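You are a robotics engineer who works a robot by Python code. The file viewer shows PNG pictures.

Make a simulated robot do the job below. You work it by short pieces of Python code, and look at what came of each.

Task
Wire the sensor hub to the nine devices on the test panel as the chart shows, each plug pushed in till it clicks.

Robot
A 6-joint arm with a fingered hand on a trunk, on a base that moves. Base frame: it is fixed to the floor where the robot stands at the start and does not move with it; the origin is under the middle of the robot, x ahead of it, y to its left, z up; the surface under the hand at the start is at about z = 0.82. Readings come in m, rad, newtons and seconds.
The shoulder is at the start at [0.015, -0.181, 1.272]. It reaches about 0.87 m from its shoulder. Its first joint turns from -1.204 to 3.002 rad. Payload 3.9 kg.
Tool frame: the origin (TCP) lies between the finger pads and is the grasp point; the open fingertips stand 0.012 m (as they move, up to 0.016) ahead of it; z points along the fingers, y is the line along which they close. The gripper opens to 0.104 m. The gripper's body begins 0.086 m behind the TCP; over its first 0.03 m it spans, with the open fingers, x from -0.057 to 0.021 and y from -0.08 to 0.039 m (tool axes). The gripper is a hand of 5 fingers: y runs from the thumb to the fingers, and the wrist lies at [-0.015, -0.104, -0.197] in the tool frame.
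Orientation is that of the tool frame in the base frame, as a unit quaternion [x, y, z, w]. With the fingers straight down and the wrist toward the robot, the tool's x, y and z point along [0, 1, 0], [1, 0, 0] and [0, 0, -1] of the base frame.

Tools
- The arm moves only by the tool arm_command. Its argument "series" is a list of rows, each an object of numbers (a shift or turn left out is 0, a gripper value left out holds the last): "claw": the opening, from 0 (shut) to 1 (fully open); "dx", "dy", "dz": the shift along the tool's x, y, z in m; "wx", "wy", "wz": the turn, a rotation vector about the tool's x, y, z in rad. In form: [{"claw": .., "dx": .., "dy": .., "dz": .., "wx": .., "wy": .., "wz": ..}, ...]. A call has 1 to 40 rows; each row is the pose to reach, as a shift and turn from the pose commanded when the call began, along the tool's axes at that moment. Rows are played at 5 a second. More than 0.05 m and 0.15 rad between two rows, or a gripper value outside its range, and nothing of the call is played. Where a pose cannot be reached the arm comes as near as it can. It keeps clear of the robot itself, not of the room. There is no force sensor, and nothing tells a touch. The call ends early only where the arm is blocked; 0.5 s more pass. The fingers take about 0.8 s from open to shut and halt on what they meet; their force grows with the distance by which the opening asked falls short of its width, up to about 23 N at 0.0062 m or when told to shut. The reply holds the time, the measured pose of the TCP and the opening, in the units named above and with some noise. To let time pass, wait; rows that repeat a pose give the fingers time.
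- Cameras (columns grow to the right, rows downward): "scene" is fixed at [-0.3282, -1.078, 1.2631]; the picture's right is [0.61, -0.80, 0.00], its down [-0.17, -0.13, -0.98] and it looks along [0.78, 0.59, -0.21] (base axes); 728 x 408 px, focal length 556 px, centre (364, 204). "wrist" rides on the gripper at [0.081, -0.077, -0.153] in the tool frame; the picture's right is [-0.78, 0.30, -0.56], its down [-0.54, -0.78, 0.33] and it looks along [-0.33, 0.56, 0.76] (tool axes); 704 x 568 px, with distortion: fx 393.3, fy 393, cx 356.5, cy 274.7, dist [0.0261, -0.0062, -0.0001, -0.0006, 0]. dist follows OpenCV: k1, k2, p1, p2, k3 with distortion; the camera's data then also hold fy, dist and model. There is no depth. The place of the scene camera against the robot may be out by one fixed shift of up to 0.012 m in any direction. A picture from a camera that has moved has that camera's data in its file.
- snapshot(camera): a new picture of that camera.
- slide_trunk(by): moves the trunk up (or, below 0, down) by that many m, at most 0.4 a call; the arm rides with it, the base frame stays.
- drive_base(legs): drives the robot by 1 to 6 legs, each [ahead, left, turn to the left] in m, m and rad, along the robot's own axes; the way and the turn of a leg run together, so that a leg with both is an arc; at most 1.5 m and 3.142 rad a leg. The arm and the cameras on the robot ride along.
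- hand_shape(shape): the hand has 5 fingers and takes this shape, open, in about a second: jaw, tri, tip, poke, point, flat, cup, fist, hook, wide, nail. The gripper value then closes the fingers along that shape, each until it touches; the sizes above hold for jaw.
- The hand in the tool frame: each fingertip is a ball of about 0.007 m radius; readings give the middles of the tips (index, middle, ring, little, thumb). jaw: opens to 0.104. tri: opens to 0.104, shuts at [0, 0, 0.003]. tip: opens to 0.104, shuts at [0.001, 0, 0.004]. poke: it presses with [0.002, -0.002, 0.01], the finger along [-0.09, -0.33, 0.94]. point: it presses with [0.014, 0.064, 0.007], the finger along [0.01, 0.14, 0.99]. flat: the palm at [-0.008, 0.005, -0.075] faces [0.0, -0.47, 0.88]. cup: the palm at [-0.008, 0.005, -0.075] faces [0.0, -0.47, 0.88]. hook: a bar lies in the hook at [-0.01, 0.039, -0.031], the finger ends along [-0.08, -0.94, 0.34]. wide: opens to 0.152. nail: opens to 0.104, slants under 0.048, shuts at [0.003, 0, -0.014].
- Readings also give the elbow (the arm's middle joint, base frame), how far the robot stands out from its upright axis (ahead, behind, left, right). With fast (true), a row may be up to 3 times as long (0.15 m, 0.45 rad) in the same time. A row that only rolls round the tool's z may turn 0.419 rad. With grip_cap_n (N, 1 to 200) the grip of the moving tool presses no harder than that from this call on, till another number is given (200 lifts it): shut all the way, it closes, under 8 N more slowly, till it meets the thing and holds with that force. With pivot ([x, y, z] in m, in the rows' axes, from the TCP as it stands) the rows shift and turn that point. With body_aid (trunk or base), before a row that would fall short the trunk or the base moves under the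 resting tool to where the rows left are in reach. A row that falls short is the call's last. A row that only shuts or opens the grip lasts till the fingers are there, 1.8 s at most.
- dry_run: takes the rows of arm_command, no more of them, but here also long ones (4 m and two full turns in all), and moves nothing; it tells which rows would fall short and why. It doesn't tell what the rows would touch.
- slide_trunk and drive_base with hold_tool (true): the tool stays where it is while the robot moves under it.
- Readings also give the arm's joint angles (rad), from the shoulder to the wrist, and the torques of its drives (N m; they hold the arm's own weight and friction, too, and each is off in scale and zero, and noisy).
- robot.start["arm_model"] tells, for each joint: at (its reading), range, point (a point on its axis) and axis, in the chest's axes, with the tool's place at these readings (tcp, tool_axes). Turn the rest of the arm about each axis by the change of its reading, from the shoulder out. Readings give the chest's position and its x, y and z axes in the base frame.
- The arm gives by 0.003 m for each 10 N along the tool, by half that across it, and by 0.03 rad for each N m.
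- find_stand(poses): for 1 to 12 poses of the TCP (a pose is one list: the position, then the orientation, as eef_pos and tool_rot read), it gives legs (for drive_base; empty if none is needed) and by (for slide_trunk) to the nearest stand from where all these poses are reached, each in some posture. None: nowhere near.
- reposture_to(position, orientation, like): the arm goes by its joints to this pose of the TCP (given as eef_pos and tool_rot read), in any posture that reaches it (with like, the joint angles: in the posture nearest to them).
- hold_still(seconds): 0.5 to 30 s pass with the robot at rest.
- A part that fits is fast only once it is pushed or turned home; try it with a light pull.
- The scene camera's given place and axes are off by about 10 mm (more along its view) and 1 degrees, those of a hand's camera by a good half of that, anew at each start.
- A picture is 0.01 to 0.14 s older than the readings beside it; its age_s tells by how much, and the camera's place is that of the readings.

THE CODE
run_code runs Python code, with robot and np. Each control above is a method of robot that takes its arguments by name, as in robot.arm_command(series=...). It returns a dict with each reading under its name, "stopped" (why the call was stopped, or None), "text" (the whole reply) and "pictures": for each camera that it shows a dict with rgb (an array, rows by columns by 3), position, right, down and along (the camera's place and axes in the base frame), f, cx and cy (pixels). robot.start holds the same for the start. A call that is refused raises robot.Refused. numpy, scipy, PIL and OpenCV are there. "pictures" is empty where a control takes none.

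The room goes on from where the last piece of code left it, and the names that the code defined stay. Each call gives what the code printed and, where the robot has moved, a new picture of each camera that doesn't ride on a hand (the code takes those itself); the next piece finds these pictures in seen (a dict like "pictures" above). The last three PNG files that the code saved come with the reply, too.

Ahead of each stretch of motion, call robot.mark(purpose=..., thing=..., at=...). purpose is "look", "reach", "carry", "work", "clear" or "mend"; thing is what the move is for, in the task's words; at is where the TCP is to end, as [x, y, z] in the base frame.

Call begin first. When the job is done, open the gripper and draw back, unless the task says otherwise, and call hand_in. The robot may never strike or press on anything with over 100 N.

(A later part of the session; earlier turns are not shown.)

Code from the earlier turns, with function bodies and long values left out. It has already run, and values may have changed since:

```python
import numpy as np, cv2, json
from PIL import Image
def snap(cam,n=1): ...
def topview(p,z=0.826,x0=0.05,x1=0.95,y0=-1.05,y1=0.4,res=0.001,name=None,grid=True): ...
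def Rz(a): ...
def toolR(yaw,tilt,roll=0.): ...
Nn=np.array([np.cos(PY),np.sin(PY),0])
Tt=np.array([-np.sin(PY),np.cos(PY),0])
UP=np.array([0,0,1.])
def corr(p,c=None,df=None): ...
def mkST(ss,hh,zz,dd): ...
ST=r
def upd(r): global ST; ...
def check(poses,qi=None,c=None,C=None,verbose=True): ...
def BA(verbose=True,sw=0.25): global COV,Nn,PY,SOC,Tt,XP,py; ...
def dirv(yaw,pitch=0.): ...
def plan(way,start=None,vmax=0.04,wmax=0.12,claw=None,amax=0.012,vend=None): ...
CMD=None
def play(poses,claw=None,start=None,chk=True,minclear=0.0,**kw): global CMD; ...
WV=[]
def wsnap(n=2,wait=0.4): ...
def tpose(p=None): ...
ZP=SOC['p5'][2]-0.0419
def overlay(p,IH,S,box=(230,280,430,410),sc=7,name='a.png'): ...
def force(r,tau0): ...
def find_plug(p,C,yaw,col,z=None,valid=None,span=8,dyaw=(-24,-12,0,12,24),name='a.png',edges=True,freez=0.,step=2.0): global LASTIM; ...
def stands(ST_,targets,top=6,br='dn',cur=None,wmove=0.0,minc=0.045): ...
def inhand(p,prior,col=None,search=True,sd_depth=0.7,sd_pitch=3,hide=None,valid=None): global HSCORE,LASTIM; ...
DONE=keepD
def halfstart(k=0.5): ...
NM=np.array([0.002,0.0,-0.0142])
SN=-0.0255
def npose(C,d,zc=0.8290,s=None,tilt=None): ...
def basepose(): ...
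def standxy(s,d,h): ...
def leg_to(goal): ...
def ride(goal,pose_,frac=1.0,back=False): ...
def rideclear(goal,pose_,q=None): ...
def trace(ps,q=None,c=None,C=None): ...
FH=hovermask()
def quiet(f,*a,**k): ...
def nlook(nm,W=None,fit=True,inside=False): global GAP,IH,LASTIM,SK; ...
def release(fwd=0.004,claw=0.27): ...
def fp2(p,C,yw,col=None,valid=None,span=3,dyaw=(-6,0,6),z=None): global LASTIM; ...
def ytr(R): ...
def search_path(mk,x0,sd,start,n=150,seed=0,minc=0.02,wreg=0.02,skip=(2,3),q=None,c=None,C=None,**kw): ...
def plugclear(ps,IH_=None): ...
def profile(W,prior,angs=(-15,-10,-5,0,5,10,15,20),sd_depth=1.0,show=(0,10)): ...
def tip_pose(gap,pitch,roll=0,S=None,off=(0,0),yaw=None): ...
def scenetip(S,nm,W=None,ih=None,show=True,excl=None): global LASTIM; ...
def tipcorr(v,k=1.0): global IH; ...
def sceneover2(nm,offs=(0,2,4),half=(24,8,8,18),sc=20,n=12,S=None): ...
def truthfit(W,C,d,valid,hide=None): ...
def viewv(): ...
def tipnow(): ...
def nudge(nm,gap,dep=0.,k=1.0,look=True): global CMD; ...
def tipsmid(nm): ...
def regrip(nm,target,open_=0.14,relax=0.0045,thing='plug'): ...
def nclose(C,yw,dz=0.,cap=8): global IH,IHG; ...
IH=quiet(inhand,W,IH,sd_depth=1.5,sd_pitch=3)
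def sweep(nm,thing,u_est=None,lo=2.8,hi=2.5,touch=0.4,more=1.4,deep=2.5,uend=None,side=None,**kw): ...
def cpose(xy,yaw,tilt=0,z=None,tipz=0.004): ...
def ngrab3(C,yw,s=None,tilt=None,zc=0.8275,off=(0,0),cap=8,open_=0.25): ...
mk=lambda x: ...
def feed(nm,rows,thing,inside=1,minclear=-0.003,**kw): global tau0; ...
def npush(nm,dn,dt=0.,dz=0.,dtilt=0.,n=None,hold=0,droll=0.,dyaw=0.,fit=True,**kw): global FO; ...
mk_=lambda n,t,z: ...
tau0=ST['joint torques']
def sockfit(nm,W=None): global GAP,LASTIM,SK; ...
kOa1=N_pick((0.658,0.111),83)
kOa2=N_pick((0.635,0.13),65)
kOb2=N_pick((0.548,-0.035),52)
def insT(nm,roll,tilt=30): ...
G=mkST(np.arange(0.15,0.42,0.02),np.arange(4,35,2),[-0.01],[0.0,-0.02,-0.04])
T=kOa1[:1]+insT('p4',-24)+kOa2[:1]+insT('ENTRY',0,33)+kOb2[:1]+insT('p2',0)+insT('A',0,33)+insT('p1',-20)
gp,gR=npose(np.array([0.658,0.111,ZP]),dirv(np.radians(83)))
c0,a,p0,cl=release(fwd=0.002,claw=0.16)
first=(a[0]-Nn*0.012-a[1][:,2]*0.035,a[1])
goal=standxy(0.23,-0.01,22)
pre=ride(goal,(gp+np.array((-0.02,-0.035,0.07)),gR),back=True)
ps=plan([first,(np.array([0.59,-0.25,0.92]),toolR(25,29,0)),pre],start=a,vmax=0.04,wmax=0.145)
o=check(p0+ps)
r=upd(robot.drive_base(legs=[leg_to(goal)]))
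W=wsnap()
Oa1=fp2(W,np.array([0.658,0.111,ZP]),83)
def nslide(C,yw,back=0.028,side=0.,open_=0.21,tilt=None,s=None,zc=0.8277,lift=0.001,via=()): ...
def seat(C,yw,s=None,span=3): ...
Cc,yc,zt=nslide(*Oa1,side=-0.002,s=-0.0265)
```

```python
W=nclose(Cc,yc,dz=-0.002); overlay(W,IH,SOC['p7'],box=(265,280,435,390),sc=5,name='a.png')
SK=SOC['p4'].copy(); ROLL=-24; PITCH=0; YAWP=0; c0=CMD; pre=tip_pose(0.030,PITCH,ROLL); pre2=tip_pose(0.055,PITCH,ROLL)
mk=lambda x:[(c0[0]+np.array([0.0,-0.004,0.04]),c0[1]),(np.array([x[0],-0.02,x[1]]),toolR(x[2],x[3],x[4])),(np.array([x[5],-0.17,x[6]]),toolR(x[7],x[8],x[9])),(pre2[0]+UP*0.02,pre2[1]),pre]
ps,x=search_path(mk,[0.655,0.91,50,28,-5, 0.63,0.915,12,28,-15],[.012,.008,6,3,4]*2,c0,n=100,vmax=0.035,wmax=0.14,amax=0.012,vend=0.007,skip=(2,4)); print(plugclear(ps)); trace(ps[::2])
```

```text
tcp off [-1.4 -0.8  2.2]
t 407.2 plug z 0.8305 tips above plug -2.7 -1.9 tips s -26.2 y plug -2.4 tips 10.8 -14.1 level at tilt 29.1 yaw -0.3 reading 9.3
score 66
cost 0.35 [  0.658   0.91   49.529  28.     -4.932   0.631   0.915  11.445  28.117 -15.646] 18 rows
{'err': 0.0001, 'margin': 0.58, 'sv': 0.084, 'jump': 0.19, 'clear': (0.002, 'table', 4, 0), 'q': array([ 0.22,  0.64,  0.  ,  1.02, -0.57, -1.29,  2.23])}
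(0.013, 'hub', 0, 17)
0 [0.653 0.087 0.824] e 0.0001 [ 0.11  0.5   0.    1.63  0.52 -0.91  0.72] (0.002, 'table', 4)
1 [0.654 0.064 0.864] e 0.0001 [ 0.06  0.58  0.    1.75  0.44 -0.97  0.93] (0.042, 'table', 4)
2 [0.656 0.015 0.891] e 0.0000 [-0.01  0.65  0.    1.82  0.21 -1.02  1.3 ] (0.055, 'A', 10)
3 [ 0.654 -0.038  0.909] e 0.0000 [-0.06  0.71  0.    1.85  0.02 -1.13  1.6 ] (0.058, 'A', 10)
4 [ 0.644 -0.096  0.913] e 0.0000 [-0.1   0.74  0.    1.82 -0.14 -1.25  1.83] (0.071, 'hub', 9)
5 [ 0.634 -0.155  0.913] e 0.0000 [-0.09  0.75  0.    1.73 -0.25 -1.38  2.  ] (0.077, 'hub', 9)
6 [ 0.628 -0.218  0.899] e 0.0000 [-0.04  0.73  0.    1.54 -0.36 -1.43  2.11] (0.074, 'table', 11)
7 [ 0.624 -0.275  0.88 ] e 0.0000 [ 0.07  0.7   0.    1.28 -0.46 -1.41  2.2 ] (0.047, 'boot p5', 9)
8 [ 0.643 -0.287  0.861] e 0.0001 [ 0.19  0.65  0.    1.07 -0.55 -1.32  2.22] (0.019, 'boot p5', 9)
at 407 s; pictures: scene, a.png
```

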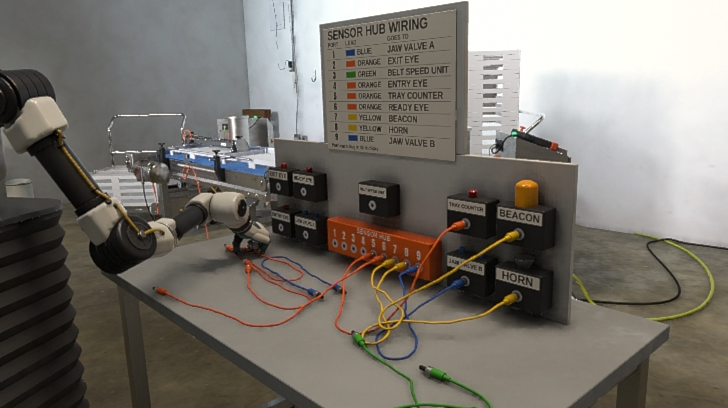

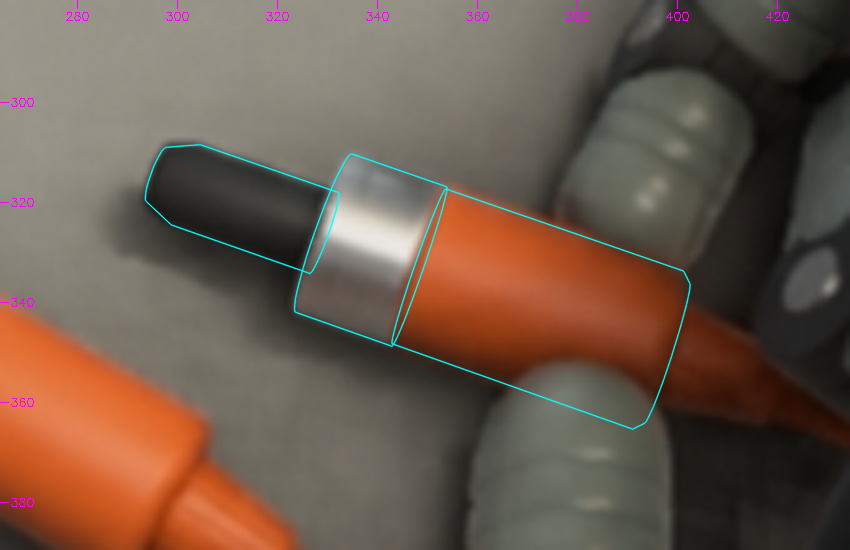

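```python
robot.mark(purpose='carry',thing='orange plug for port 4',at=pre[0].tolist())
play(ps,start=c0,claw=0,grip_cap_n=9,minclear=-0.014); W=wsnap(n=4,wait=0.3); nlook('p4')
Image.fromarray(LASTIM).save('a.png'); Image.fromarray(W['rgb']).save('w.png'); _=profile(W,IH,angs=(-9,-6,-3,0,3,6,9),show=(),sd_depth=1.5)
S=snap('scene',6); Image.fromarray(S['rgb'][200:380,140:460]).resize((1440,810),Image.BICUBIC).save('s.png')
```

```text
t 411.1 pos [ 0.6444 -0.2879  0.8571] err mm [-3.4  0.1  0.2] mrad [4. 3. 3.] gap 0.008
t 411.1 plug z 0.8695 tips above plug -2.6 -2.0 tips s -26.2 y plug -2.7 tips 10.0 -14.0 level at tilt 28.2 yaw 6.1 reading 8.0
rings ['p2', 'p3', 'p4'] score 73 socket - model [-0.4  0.7 -0.4]
collar (n,t,z) mm [-31.36   2.74  -1.64] tip [-15.47   4.51  -2.19] yaw,pitch deg [ 6.35 -1.97]
-9 [ 1.1 -0.   0.5  0. ] level tilt 19.8 yaw 9.8 score 59.0 {0: -0.17, 1: 0.2, 2: -0.3, 3: 0.16, 4: 0.02, 5: -0.02, 6: 0.55, 7: -0.66, 10: -0.72, 12: 0.32}
-6 [ 0.7  0.   0.  -0. ] level tilt 22.6 yaw 8.6 score 66.0 {0: -0.09, 1: 0.07, 2: -0.24, 3: 0.11, 4: 0.05, 5: -0.05, 6: 0.23, 7: -0.33, 10: -0.41, 12: 0.24}
-3 [ 0.3  0.   0.9 -0. ] level tilt 25.4 yaw 7.3 score 70.4 {0: 0.04, 1: -0.05, 2: -0.03, 3: -0.08, 4: 0.13, 5: -0.17, 6: 0.18, 7: -0.13, 8: -0.65, 10: -0.1, 12: 0.21}
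0 [-0.  0. -0. -0.] level tilt 28.2 yaw 6.1 score 72.7 {0: 0.09, 1: -0.06, 2: -0.03, 3: -0.11, 4: 0.11, 5: -0.13, 6: -0.1, 7: 0.09, 8: -0.04, 10: -0.05, 12: -0.01}
3 [-0.2 -0.  -1.6  0.1] level tilt 31.0 yaw 4.9 score 66.7 {0: 0.17, 1: -0.05, 2: -0.11, 3: -0.07, 4: -0.02, 5: -0.11, 6: -0.46, 7: 0.28, 8: 0.47, 10: -0.61, 12: 0.06}
6 [-0.5 -0.1 -1.2  0.2] level tilt 33.9 yaw 3.7 score 59.7 {0: 0.3, 1: -0.11, 2: 0.05, 3: -0.21, 4: 0.0, 5: -0.21, 6: -0.62, 7: 0.26, 10: -0.33, 12: 0.25}
9 [-0.7 -0.1 -2.3  0.3] level tilt 36.6 yaw 2.5 score 56.5 {0: 0.37, 1: -0.11, 2: 0.0, 3: -0.17, 4: -0.06, 5: -0.18, 6: -1.07, 7: 0.37, 8: 1.08, 10: -0.37, 12: 0.26}
at 412 s; pictures: scene, a.png, w.png, s.png
```

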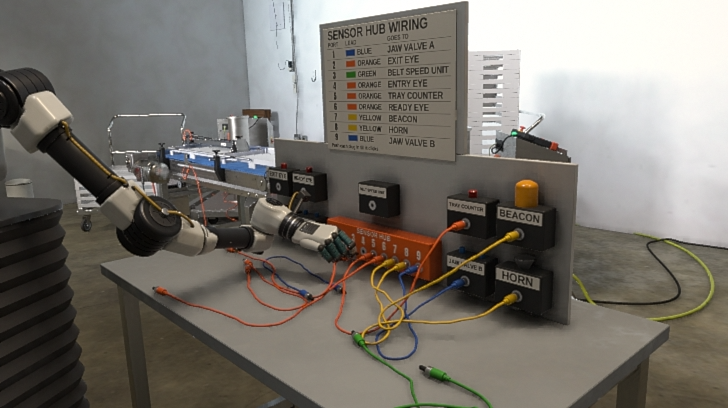

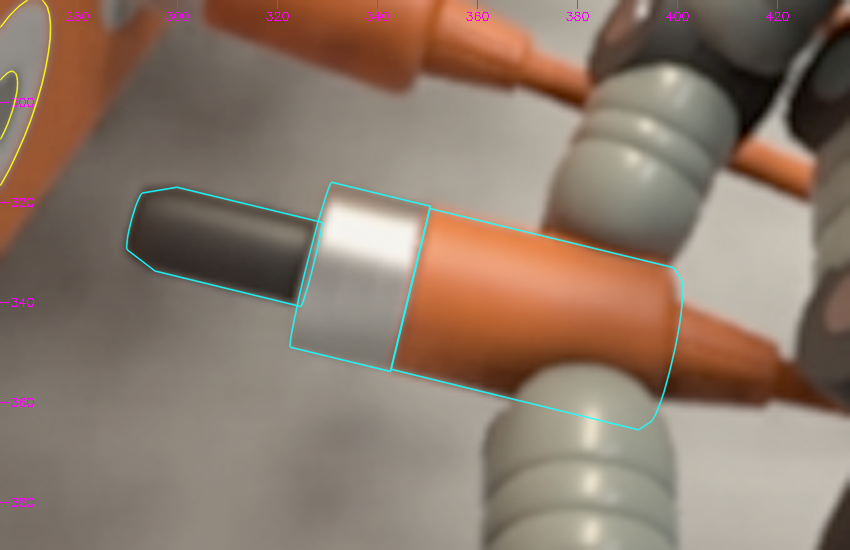

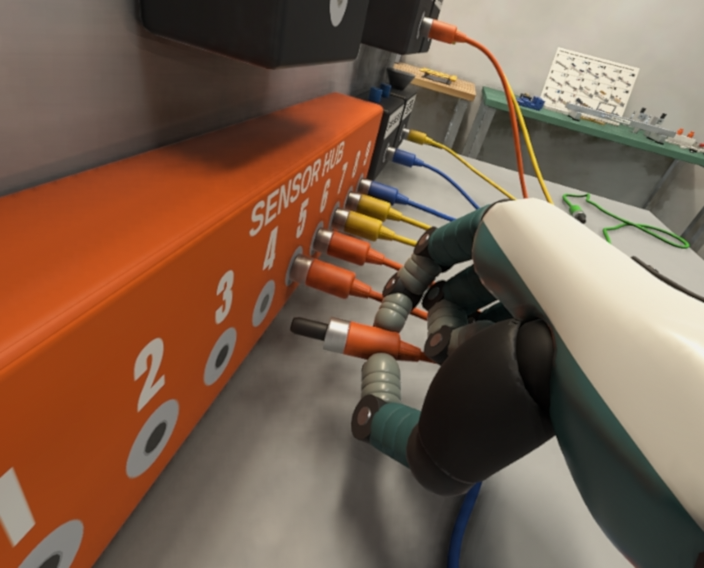

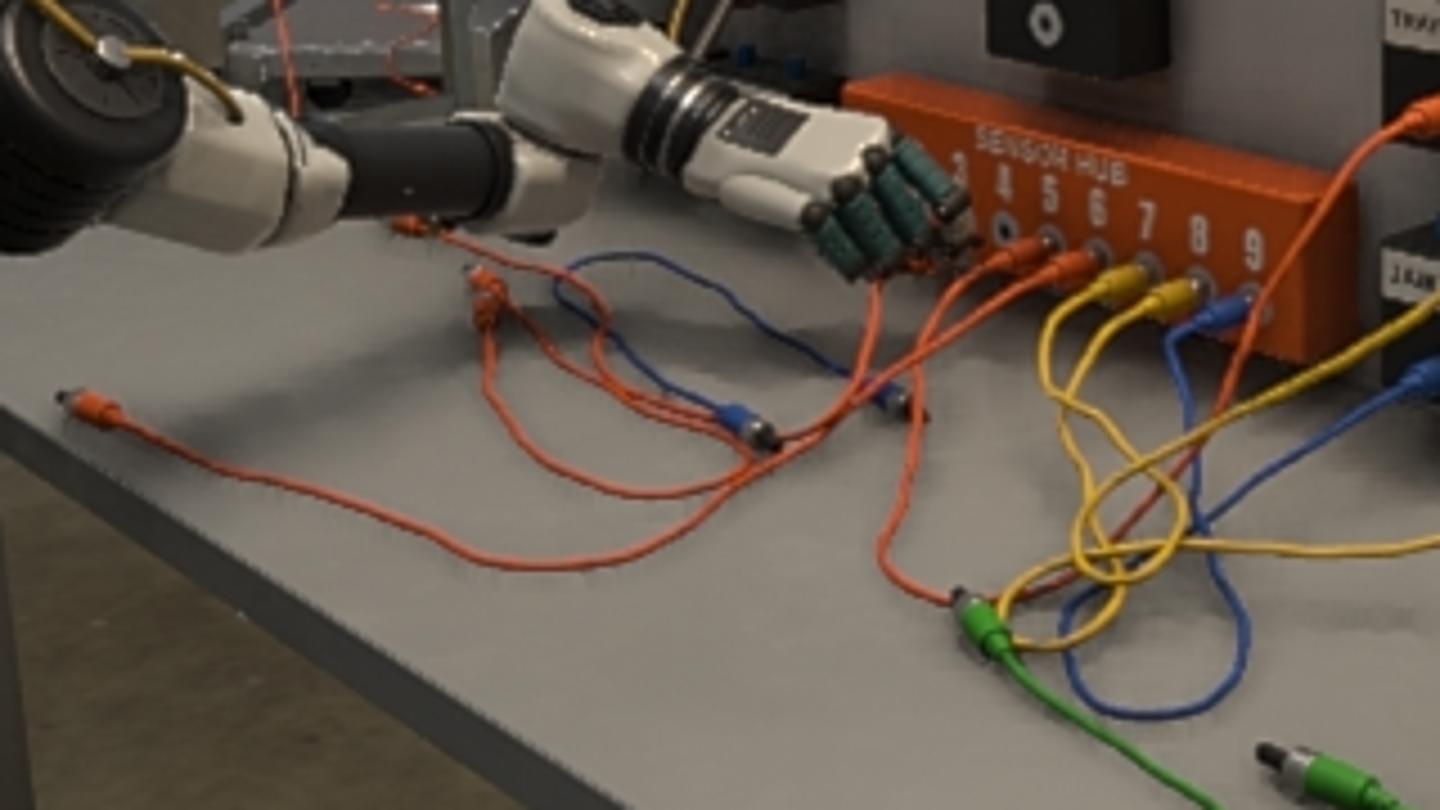

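```python
def approach(nm,pitch,yawp,gap=0.0182,bias=0.001,k=0.7,minclear=-0.008,scene=False):
    global PITCH,YAWP
    PITCH,YAWP=pitch,yawp; B=np.array([Nn,Tt,UP]); o=-B@viewv()*bias; st=halfstart(k); tg=tip_pose(gap,PITCH,ROLL,off=o[1:]); ps=plan([tg],start=st,vmax=0.006,amax=0.004,wmax=0.04)+[tg]
    quiet(play,ps,start=st,minclear=minclear); W=wsnap(n=4,wait=0.2); print('pose err',(B@(tpose()[0]-CMD[0])*1e3).round(1),'hand',ytr(tpose()[1]).round(1)); nlook(nm); Image.fromarray(LASTIM).save('a.png'); tipua()
    if scene: Image.fromarray(sceneover2(nm,offs=(-2,0,2))).save('s.png')
def tipua():
    B=np.array([Nn,Tt,UP]); v=B@viewv(); u=-v[1:]/np.linalg.norm(v[1:]); a=np.array([u[1],-u[0]]); t=tipnow(); P,R=tpose(); G_=B@(P+R@(IH[0]+IH[1]*SN)-SK)*1e3
    print('tip n %.1f u %.1f a %.1f; grip u %.1f a %.1f'%(t[0],t[1:]@u,t[1:]@a,G_[1:]@u,G_[1:]@a),'u',u.round(2)); return t,G_,u,a
def goin(nm,thing,bias=1.0,depth=4.2,minclear=-0.008):
    t,G_,u,a=tipua(); e=u*bias-t[1:]; eg=u*bias-G_[1:]-e; n0=t[0]
    rows=[np.r_[-n0+dn,e+eg*f] for dn,f in ((-1.2,0),(0.3,0),(1.8,0),(3.0,0.15),(depth,0.4))]
    if np.linalg.norm(e)>1.0: rows=[np.r_[min(0.3,-n0-1.4),e]]+rows
    feed(nm,rows,thing,minclear=minclear); Image.fromarray(LASTIM).save('a.png'); return tipua()
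approach('p4',1,3,scene=True)
```

```text
pose err [-0.1 -0.3  0.4] hand [-14.3  31.  -24.2]
t 413.3 plug z 0.8721 tips above plug -3.4 -2.5 tips s -27.0 y plug -2.9 tips 10.0 -14.0 level at tilt 24.1 yaw 6.5 reading 8.0
rings ['p2', 'p4'] score 63 socket - model [-1.4  1.3 -0.3]
collar (n,t,z) mm [-16.7    0.29   3.33] tip [-0.78  1.63  4.28] yaw,pitch deg [4.82 3.41]
tip n -0.8 u 4.0 a -2.2; grip u -0.2 a -2.6 u [0.76 0.65]
at 413 s; pictures: scene, a.png, s.png
```

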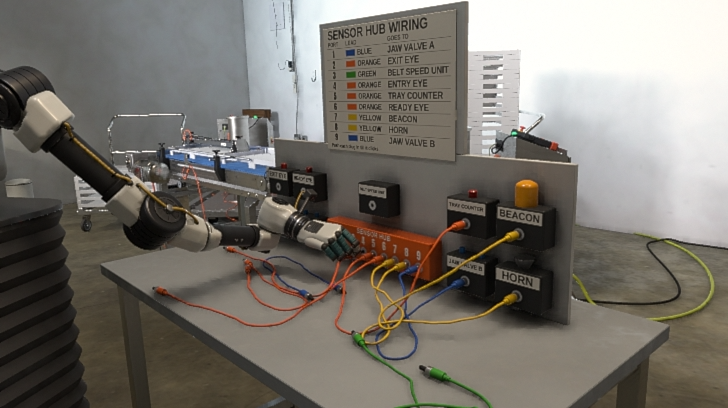

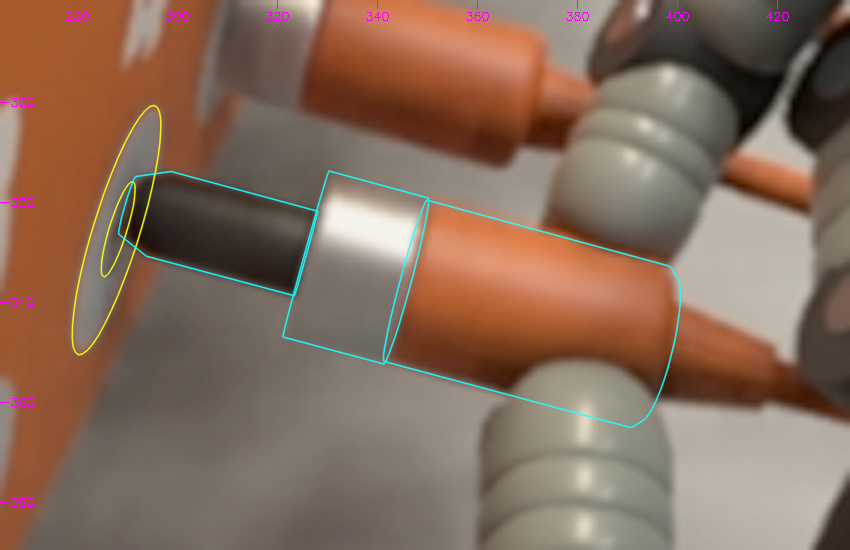

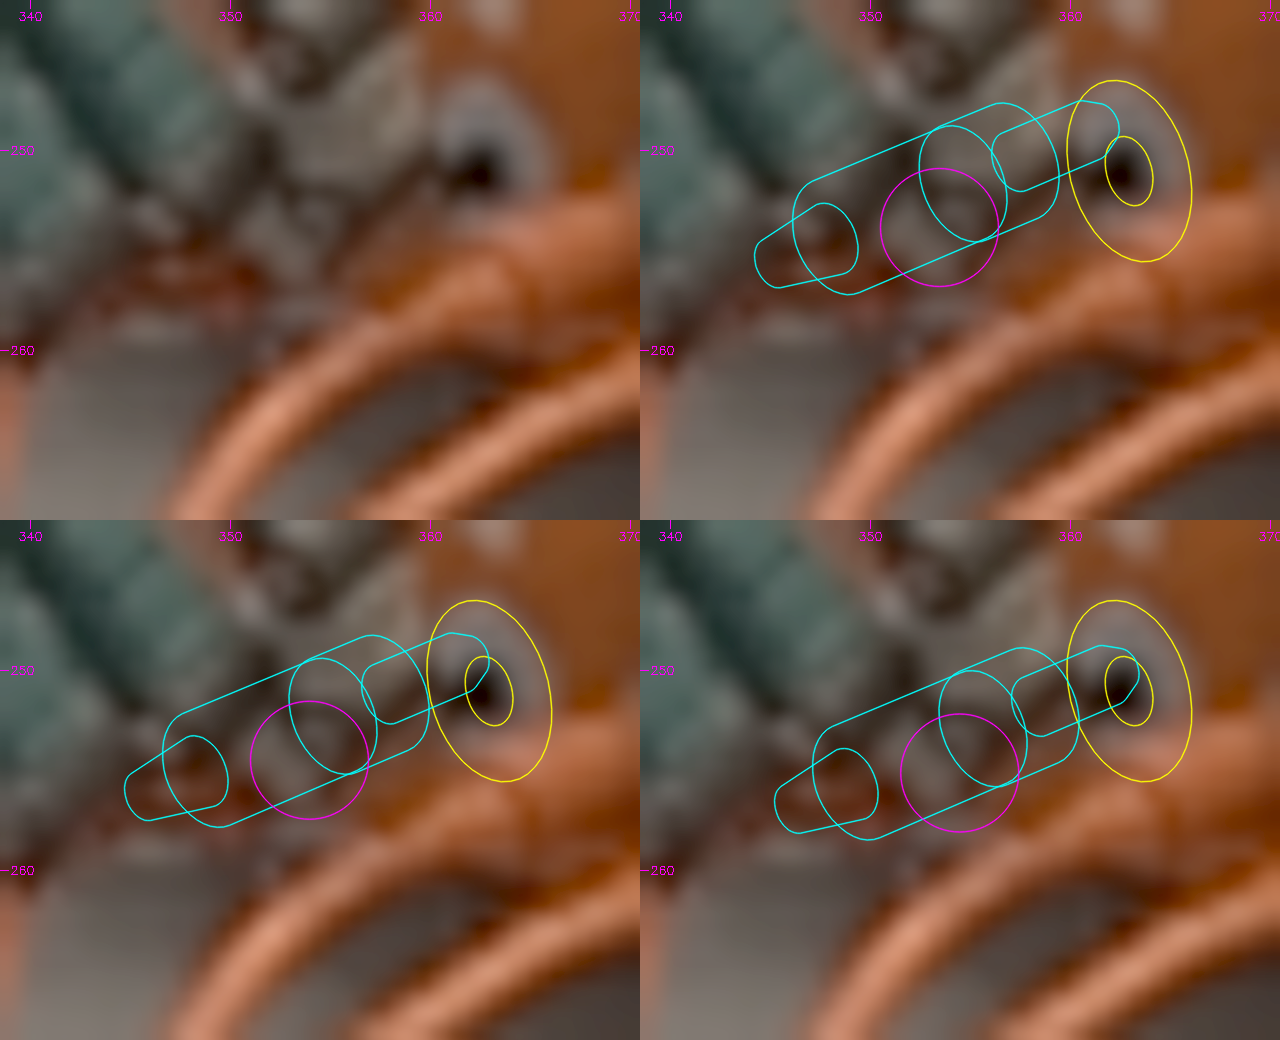

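```python
IH=quiet(inhand,WV[-2],IHG,sd_depth=1.5,sd_pitch=3); IH=quiet(inhand,WV[-2],IH,sd_depth=1.5,sd_pitch=3); IHF=IH; print(np.degrees(np.arcsin(IH[1][2])),HSCORE)
def nlook2(nm,prior=None,W=None):
    """close to the face: keep depth and unseen angle of the clean fit, refit only what the picture shows"""
    global IH
    W=WV[-1] if W is None else W; pr=IHF if prior is None else prior
    IH=quiet(inhand,W,pr,sd_depth=0.15,sd_pitch=0.4,hide=lambda P_,T,I:(I//2!=4)); return nlook(nm,W,fit=False)
nlook2('p4'); tipua(); Image.fromarray(LASTIM).save('a.png'); S=snap('scene',10); scenetip(S,'p4'); Image.fromarray(sceneover2('p4',S=S,offs=(-2,0,2))).save('s.png')
```

```text
28.110190998579565 72.53922015713496
t 413.3 plug z 0.8715 tips above plug -2.6 -2.0 tips s -26.4 y plug -2.5 tips 10.0 -14.0 level at tilt 27.6 yaw 4.9 reading 8.0
rings ['p2', 'p4'] score 63 socket - model [-1.4  1.3 -0.3]
collar (n,t,z) mm [-16.97  -1.57   1.73] tip [-0.99 -1.    2.  ] yaw,pitch deg [2.04 0.98]
tip n -1.0 u 0.5 a -2.2; grip u -1.0 a -2.6 u [0.76 0.65]
scene: ring px [-0.17 -0.01] pin farther from hand cam by 3.17 +- 0.81 mm, blur 0.55 rms 7.1 -> tip (n,t,z) [-0.86 -3.41 -0.05]
at 413 s; pictures: a.png, s.png
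```

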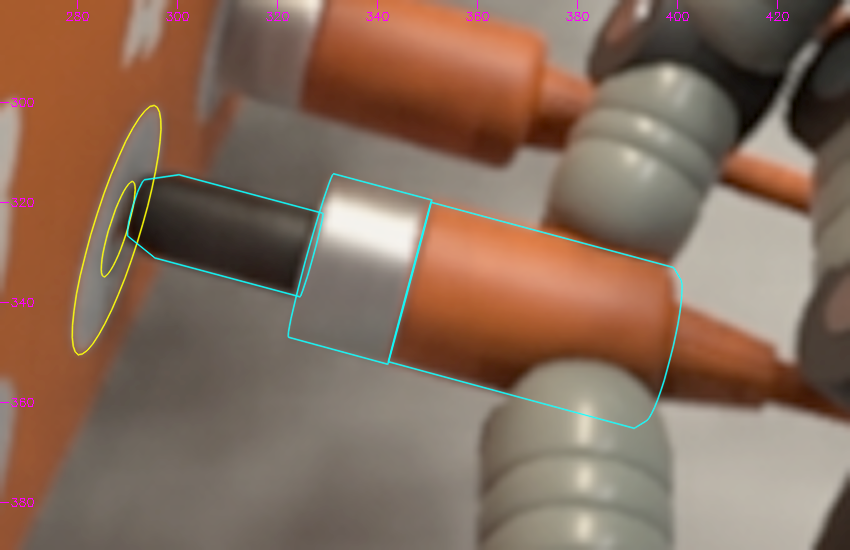

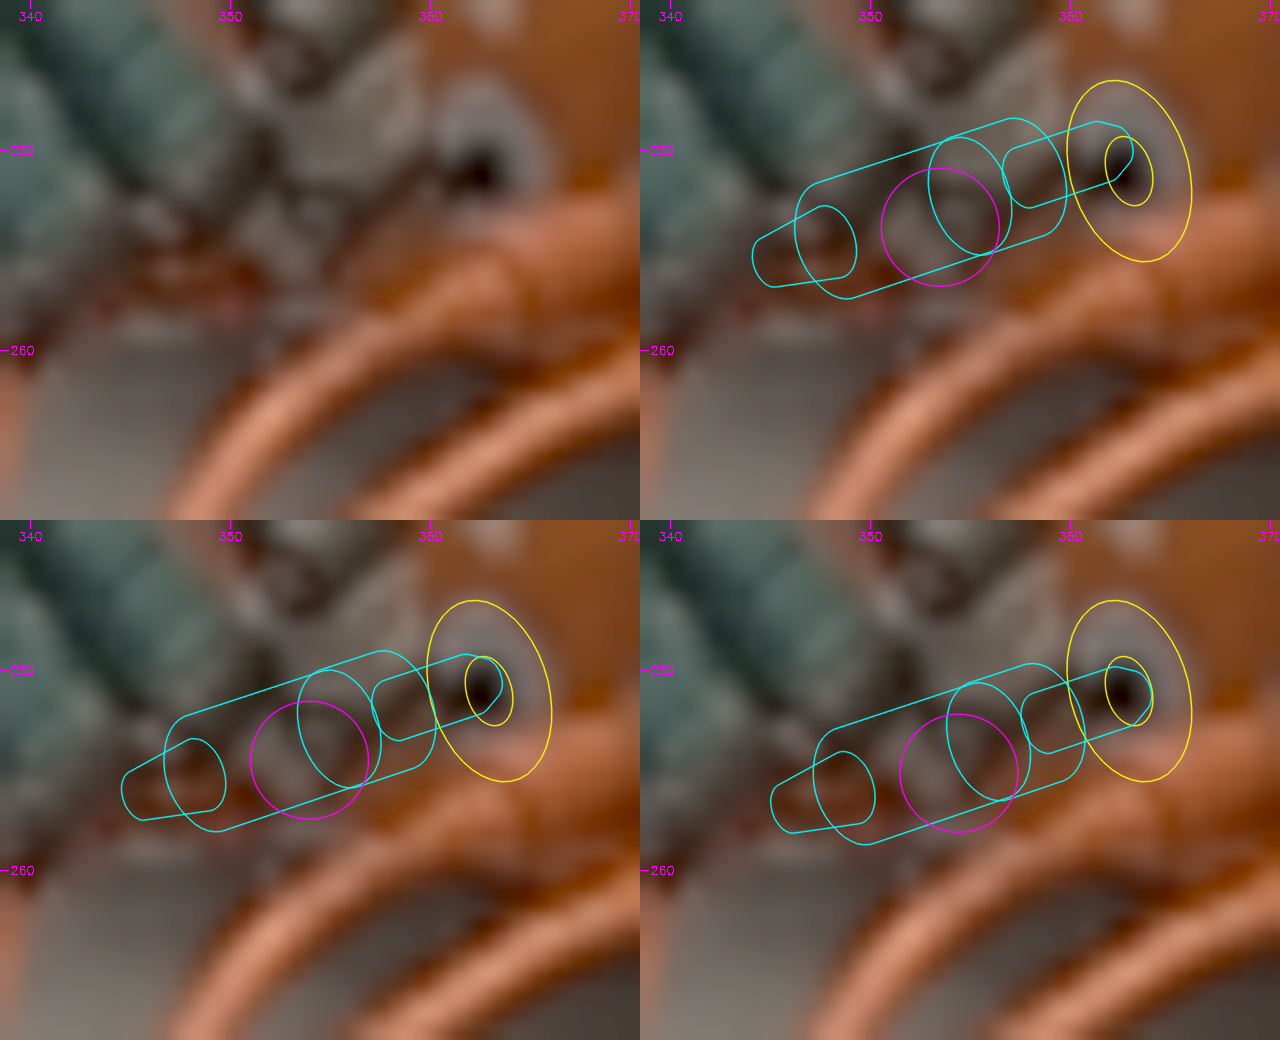

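```python
def feed(nm,rows,thing,minclear=-0.003,**kw):
    """relative shifts (n,t,z in mm) from where the hand is"""
    global tau0,IH
    B=np.array([Nn,Tt,UP]); st=tpose(); ps=[(st[0]+B.T@np.array(r_)*1e-3,st[1]) for r_ in rows]; tau0=ST['joint torques']
    robot.mark(purpose='work',thing=thing,at=(ps[-1][0]+Nn*0.01).tolist())
    r=quiet(play,ps,start=st,minclear=minclear,**kw); W=wsnap(wait=0.2)
    print('force',force(r,tau0),'pose err',(B@(tpose()[0]-CMD[0])*1e3).round(1),'clear',check([tpose()],verbose=False)['clear'])
    IH=quiet(inhand,W,IH,sd_depth=0.3,sd_pitch=1.5,hide=lambda P_,T,I:(I//2!=4)); return nlook(nm,fit=False,inside=1)
goin('p4','orange plug for port 4',bias=1.2);
```

```text
tip n -1.0 u 0.5 a -2.2; grip u -1.0 a -2.6 u [0.76 0.65]
force [ 2.3 -1.  -0.8] pose err [-0.1 -1.9  0.6] clear (0.006, 'boot p5', 9, 0)
t 415.0 plug z 0.8713 tips above plug -1.4 -2.0 tips s -26.6 y plug -2.5 tips 10.2 -14.0 level at tilt 27.7 yaw 4.9 reading 8.0
rings ['p2', 'p3'] score 59 socket - model [-1.1 -0.5  0.4]
collar (n,t,z) mm [-12.31   0.72   0.71] tip [3.68 1.28 0.94] yaw,pitch deg [2.02 0.84]
tip n 3.7 u 1.6 a 0.1; grip u 0.1 a -0.4 u [0.76 0.65]
at 415 s; pictures: scene, a.png
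```

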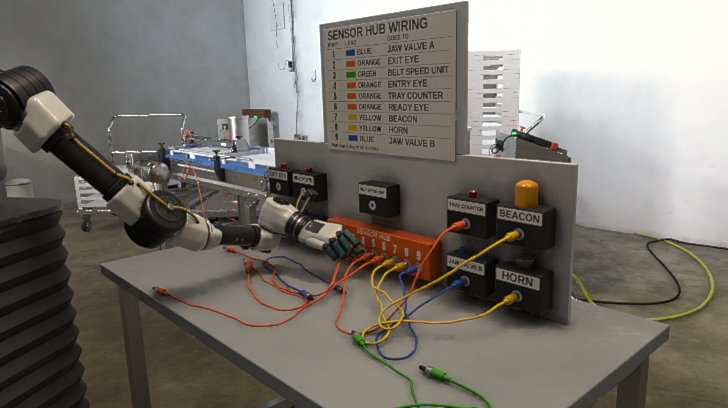

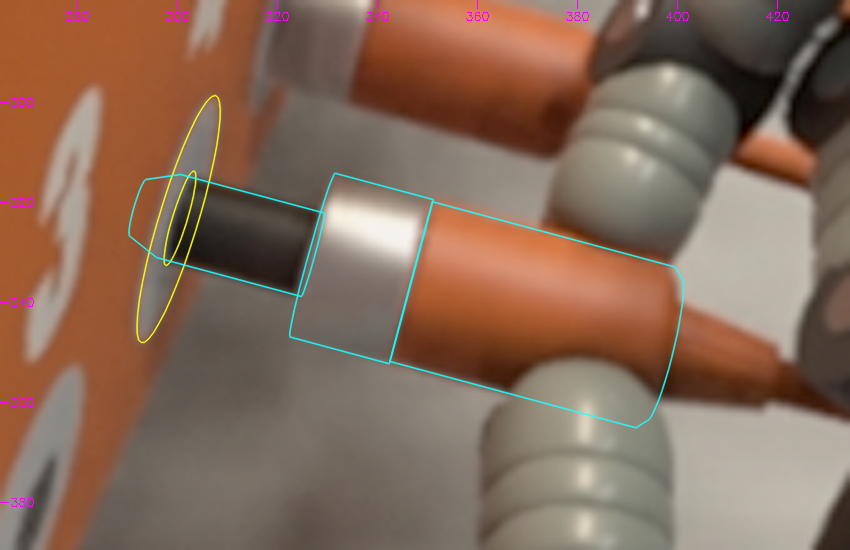

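```python
x=npush('p4',0.0068,0.0012,0.0006,dtilt=2,droll=-3,dyaw=1.5,n=3,claw=0,grip_cap_n=16); Image.fromarray(LASTIM).save('a.png'); print(ST['finger_gap'])
```

```text
t 416.0 force [ 6.8 -0.3 -0.8] pose err [-0.5 -2.3  0.7] clear (0.005, 'plug p5', 9, 0)
gap 7.9 (colour 7.8) slant 1.8 (nose toward t 0.61 z -0.79) side 0.0 tips mid (n,t,z) [-33.7  -1.7   0. ] rings 2
0.0071
at 416 s; pictures: scene, a.png
```

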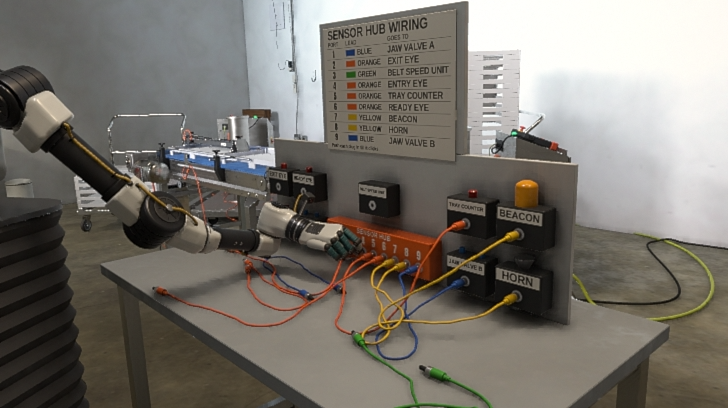

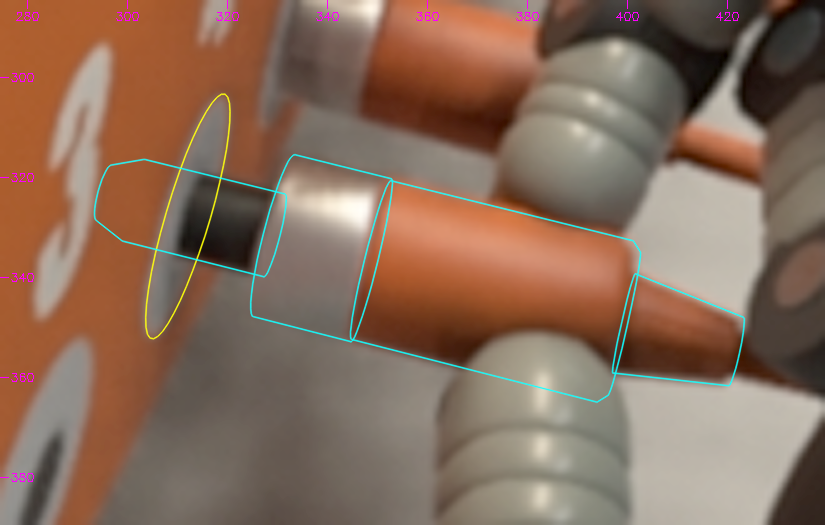

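```python
x=npush('p4',0.0125,0.0026,-0.0002,n=3,claw=0,grip_cap_n=24); Image.fromarray(LASTIM).save('a.png'); print(ST['finger_gap'])
```

```text
t 416.8 force [12.7  1.9 -1.8] pose err [-5.1 -2.3 -0.1] clear (0.004, 'plug p5', 9, 0)
gap 0.4 (colour 0.3) slant -0.4 (nose toward t 0.60 z -0.80) side 1.6 tips mid (n,t,z) [-25.6   1.4  -1.2] rings 0
0.0071
at 417 s; pictures: scene, a.png
```

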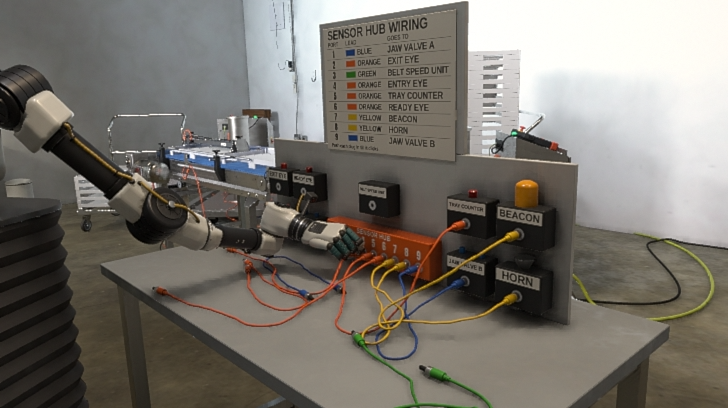

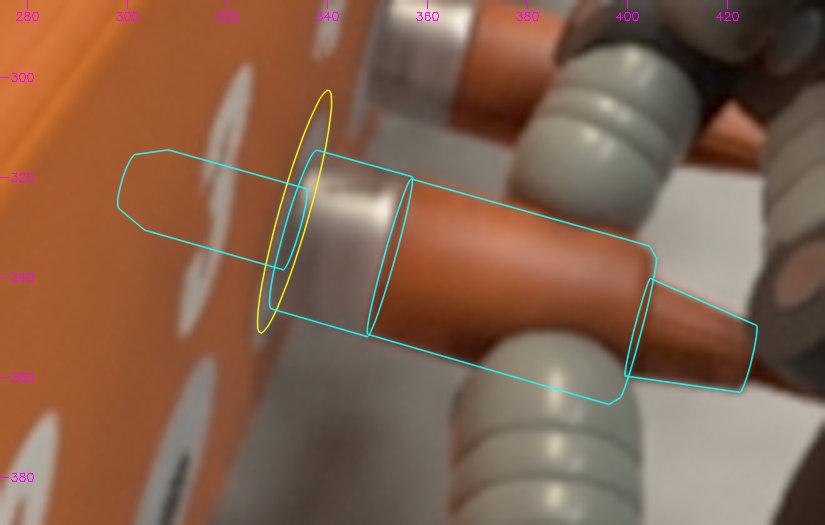

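```python
x=npush('p4',-0.0105,-0.0025,0.0,n=2,claw=0,grip_cap_n=24); Image.fromarray(LASTIM).save('a.png')
Wg=[w for w in WV if abs(w['st']['time_s']-407.2)<0.3][-1]; Oa2=find_plug(Wg,np.array([0.645,0.145,ZP]),68,'orange',span=12,name='b.png')
S=snap('scene',6); topview(corr(S),x0=0.25,x1=0.85,y0=-0.55,y1=0.3,res=0.0007,name='tv.png');
```

```text
t 417.5 force [-2.8  1.  -1.2] pose err [3.8 0.6 0.2] clear (0.005, 'plug p5', 9, 0)
gap 0.1 (colour -0.2) slant -1.0 (nose toward t 0.60 z -0.80) side -0.1 tips mid (n,t,z) [-27.1   0.5  -0. ] rings 1
plug at [0.6368 0.147  0.8287] yaw 71.5 shift [-7.   1.5] n 98 med 0.32
at 418 s; pictures: scene, a.png, b.png, tv.png
```

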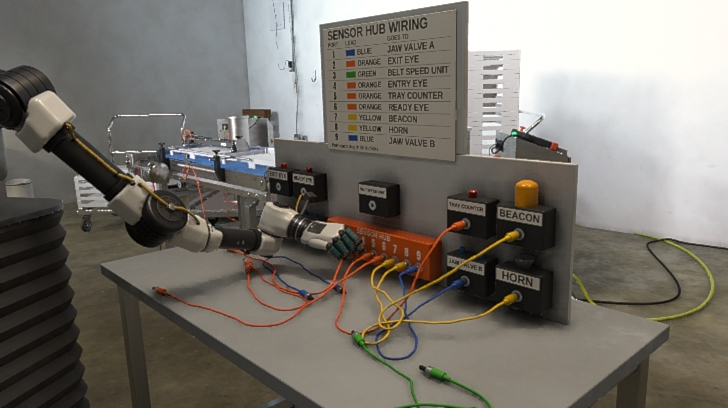

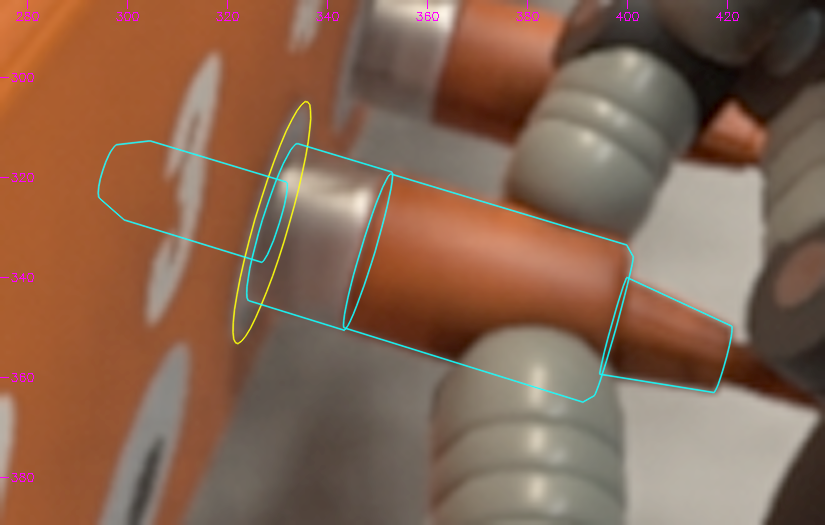

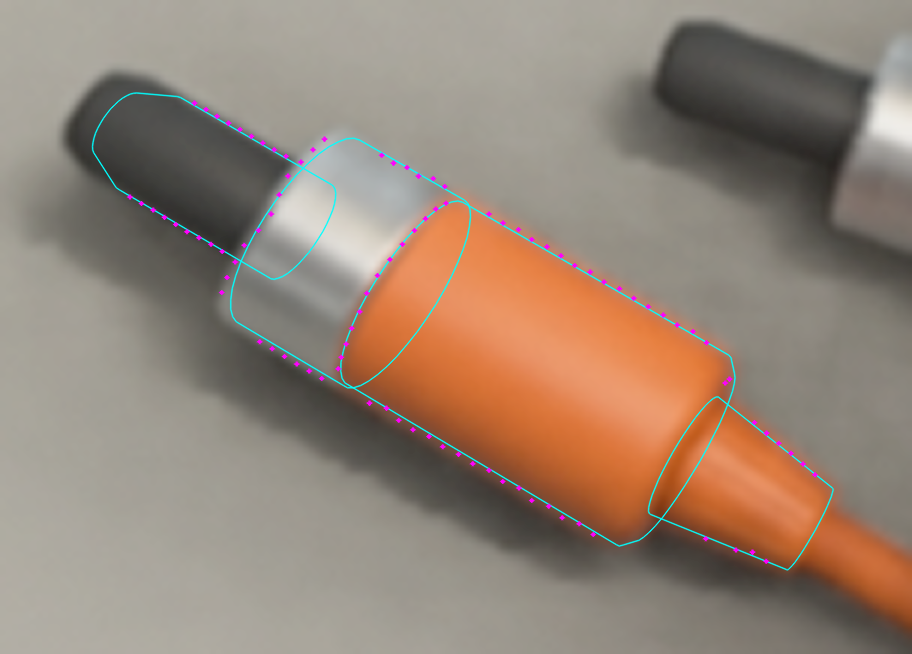

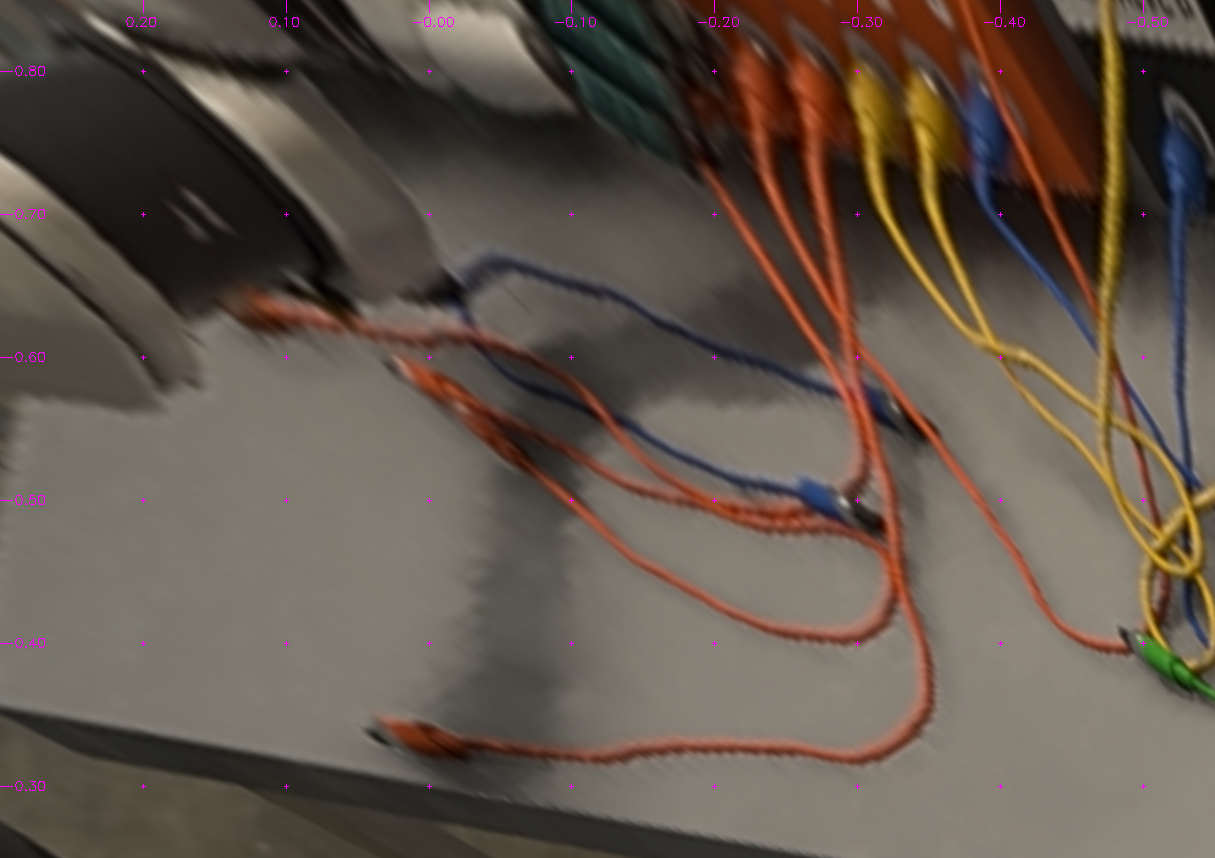

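```python
DONE.append('p4')
def reach2(C,yw,via,thing,prev,claw=0.26,h=0.03,rel=True,tilt=None,s=None,back=0.0,dry=False,c1=0.17):
    d=dirv(np.radians(yw)); gp,gR=npose(C,d,tilt=tilt,s=s); e=gp-d*back
    c0=CMD; a=(c0[0]+Nn*0.003,c0[1]); first=(a[0]-Nn*0.015-a[1][:,2]*0.035,a[1])
    ps=plan([first]+list(via)+[(e+UP*(h+0.035)-d*0.008,gR),(e+UP*h,gR)],start=a,vmax=0.04,wmax=0.145,vend=0.009); o=check([a,a]+ps); print(len(ps),'rows')
    if dry: return ps
    robot.mark(purpose='reach',thing=thing,at=gp.tolist())
    quiet(play,[a,a]+ps,start=c0,claw=[0.14,c1,c1,c1]+[claw]*(len(ps)-2),minclear=-0.01,grip_cap_n=12); return wsnap(wait=0.2)
W=reach2(np.array([0.635,0.137,ZP]),78,[(np.array([0.63,-0.12,0.915]),toolR(20,29,-12))],'orange plug for the entry eye','p4',h=0.036)
Image.fromarray(W['rgb']).save('w.png'); C,yw=find_plug(W,np.array([0.635,0.137,ZP]),78,'orange',span=12,name=None,valid=FH); C,yw=fp2(W,C,yw); Image.fromarray(LASTIM).save('a.png')
```

```text
{'err': 0.0001, 'margin': 0.57, 'sv': 0.07, 'jump': 0.21, 'clear': (0.004, 'plug p5', 9, 0), 'q': array([ 0.07,  0.41,  0.  ,  1.81,  0.33, -1.04,  0.88])}
17 rows
plug at [0.6289 0.1422 0.8287] yaw 84.6 shift [-3.7  4.9] n 85 med 0.14
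plug at [0.6289 0.1422 0.8287] yaw 84.6 shift [-0. -0.] inliers 84
at 422 s; pictures: scene, w.png, a.png
```

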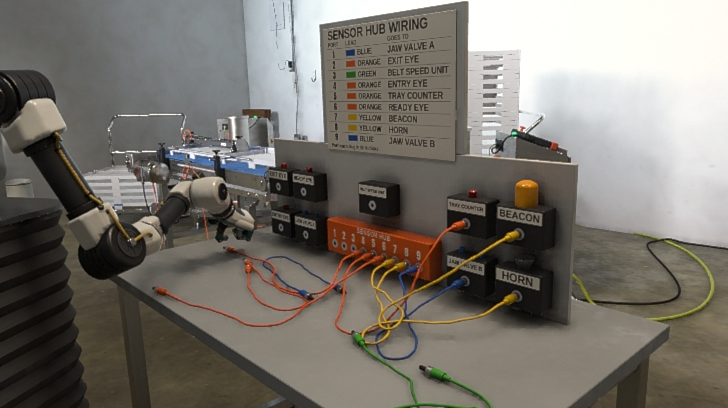

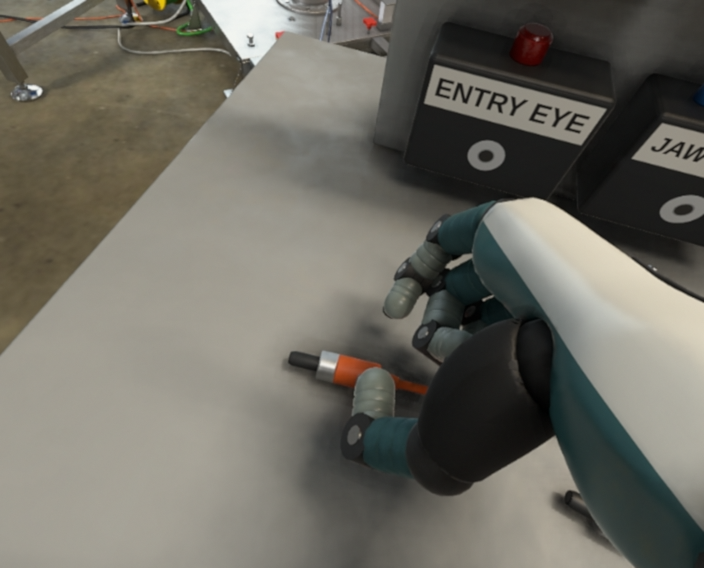

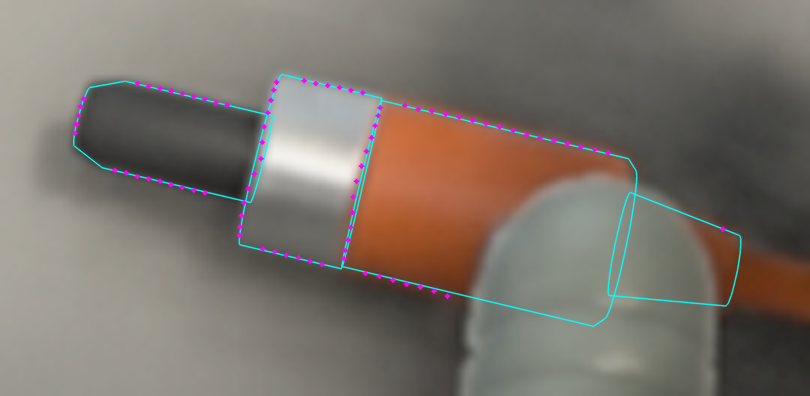

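```python
def pickup(C,yw,s=-0.026,tilt=None,off=(0,0),open_=0.25):
    Cc,yc,zt=ngrab3(C,yw,s=s,tilt=tilt,off=off,open_=open_,zc=0.8272)
    if np.linalg.norm(Cc-C)>0.004 or zt>0.8315: print('CHECK'); Image.fromarray(WV[-1]['rgb']).save('w.png'); return None
    W=nclose(Cc,yc,dz=(0.8275-zt if zt>0.8288 else 0)); overlay(W,IH,SOC['p7'],box=(265,280,435,390),sc=5,name='a.png'); return W
W=pickup(C,yw)
SK=SOC['ENTRY'].copy(); ROLL=0; PITCH=0; YAWP=0; c0=CMD; pre=tip_pose(0.030,PITCH,ROLL); pre2=tip_pose(0.05,PITCH,ROLL,yaw=10)
ps=plan([(c0[0]+np.array([0.003,0.0,0.03]),c0[1]),(np.array([0.665,0.095,0.868]),toolR(35,29,0)),(pre2[0]+UP*0.006,pre2[1]),pre],start=c0,vmax=0.035,wmax=0.14,amax=0.012,vend=0.007); check(ps); print(len(ps),plugclear(ps))
```

```text
curled tips [[-9.0, -4.0, -47.0], [-25.0, -7.0, -56.0], [-37.0, -8.0, -62.0]] pos err [-0.7 -0.5  2. ]
plug at [0.6284 0.142  0.8287] yaw 84.3 shift [-0.6 -0.2] inliers 97
plug - pinch (tool) [ 0.4 -0.3 -0.5] tips z [0.8277 0.829 ]
tcp off [ 0.  -0.4  0.9]
t 425.2 plug z 0.8296 tips above plug -1.6 0.3 tips s -25.5 y plug -2.0 tips 10.6 -13.3 level at tilt 29.5 yaw 1.3 reading 8.6
score 68
{'err': 0.0, 'margin': 0.46, 'sv': 0.091, 'jump': 0.15, 'clear': (0.004, 'table', 4, 0), 'q': array([ 0.66,  0.06,  0.  ,  0.9 , -0.75, -1.53,  2.33])}
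16 (0.013, 'ENTRY', 0, 15)
at 425 s; pictures: scene, a.png
```

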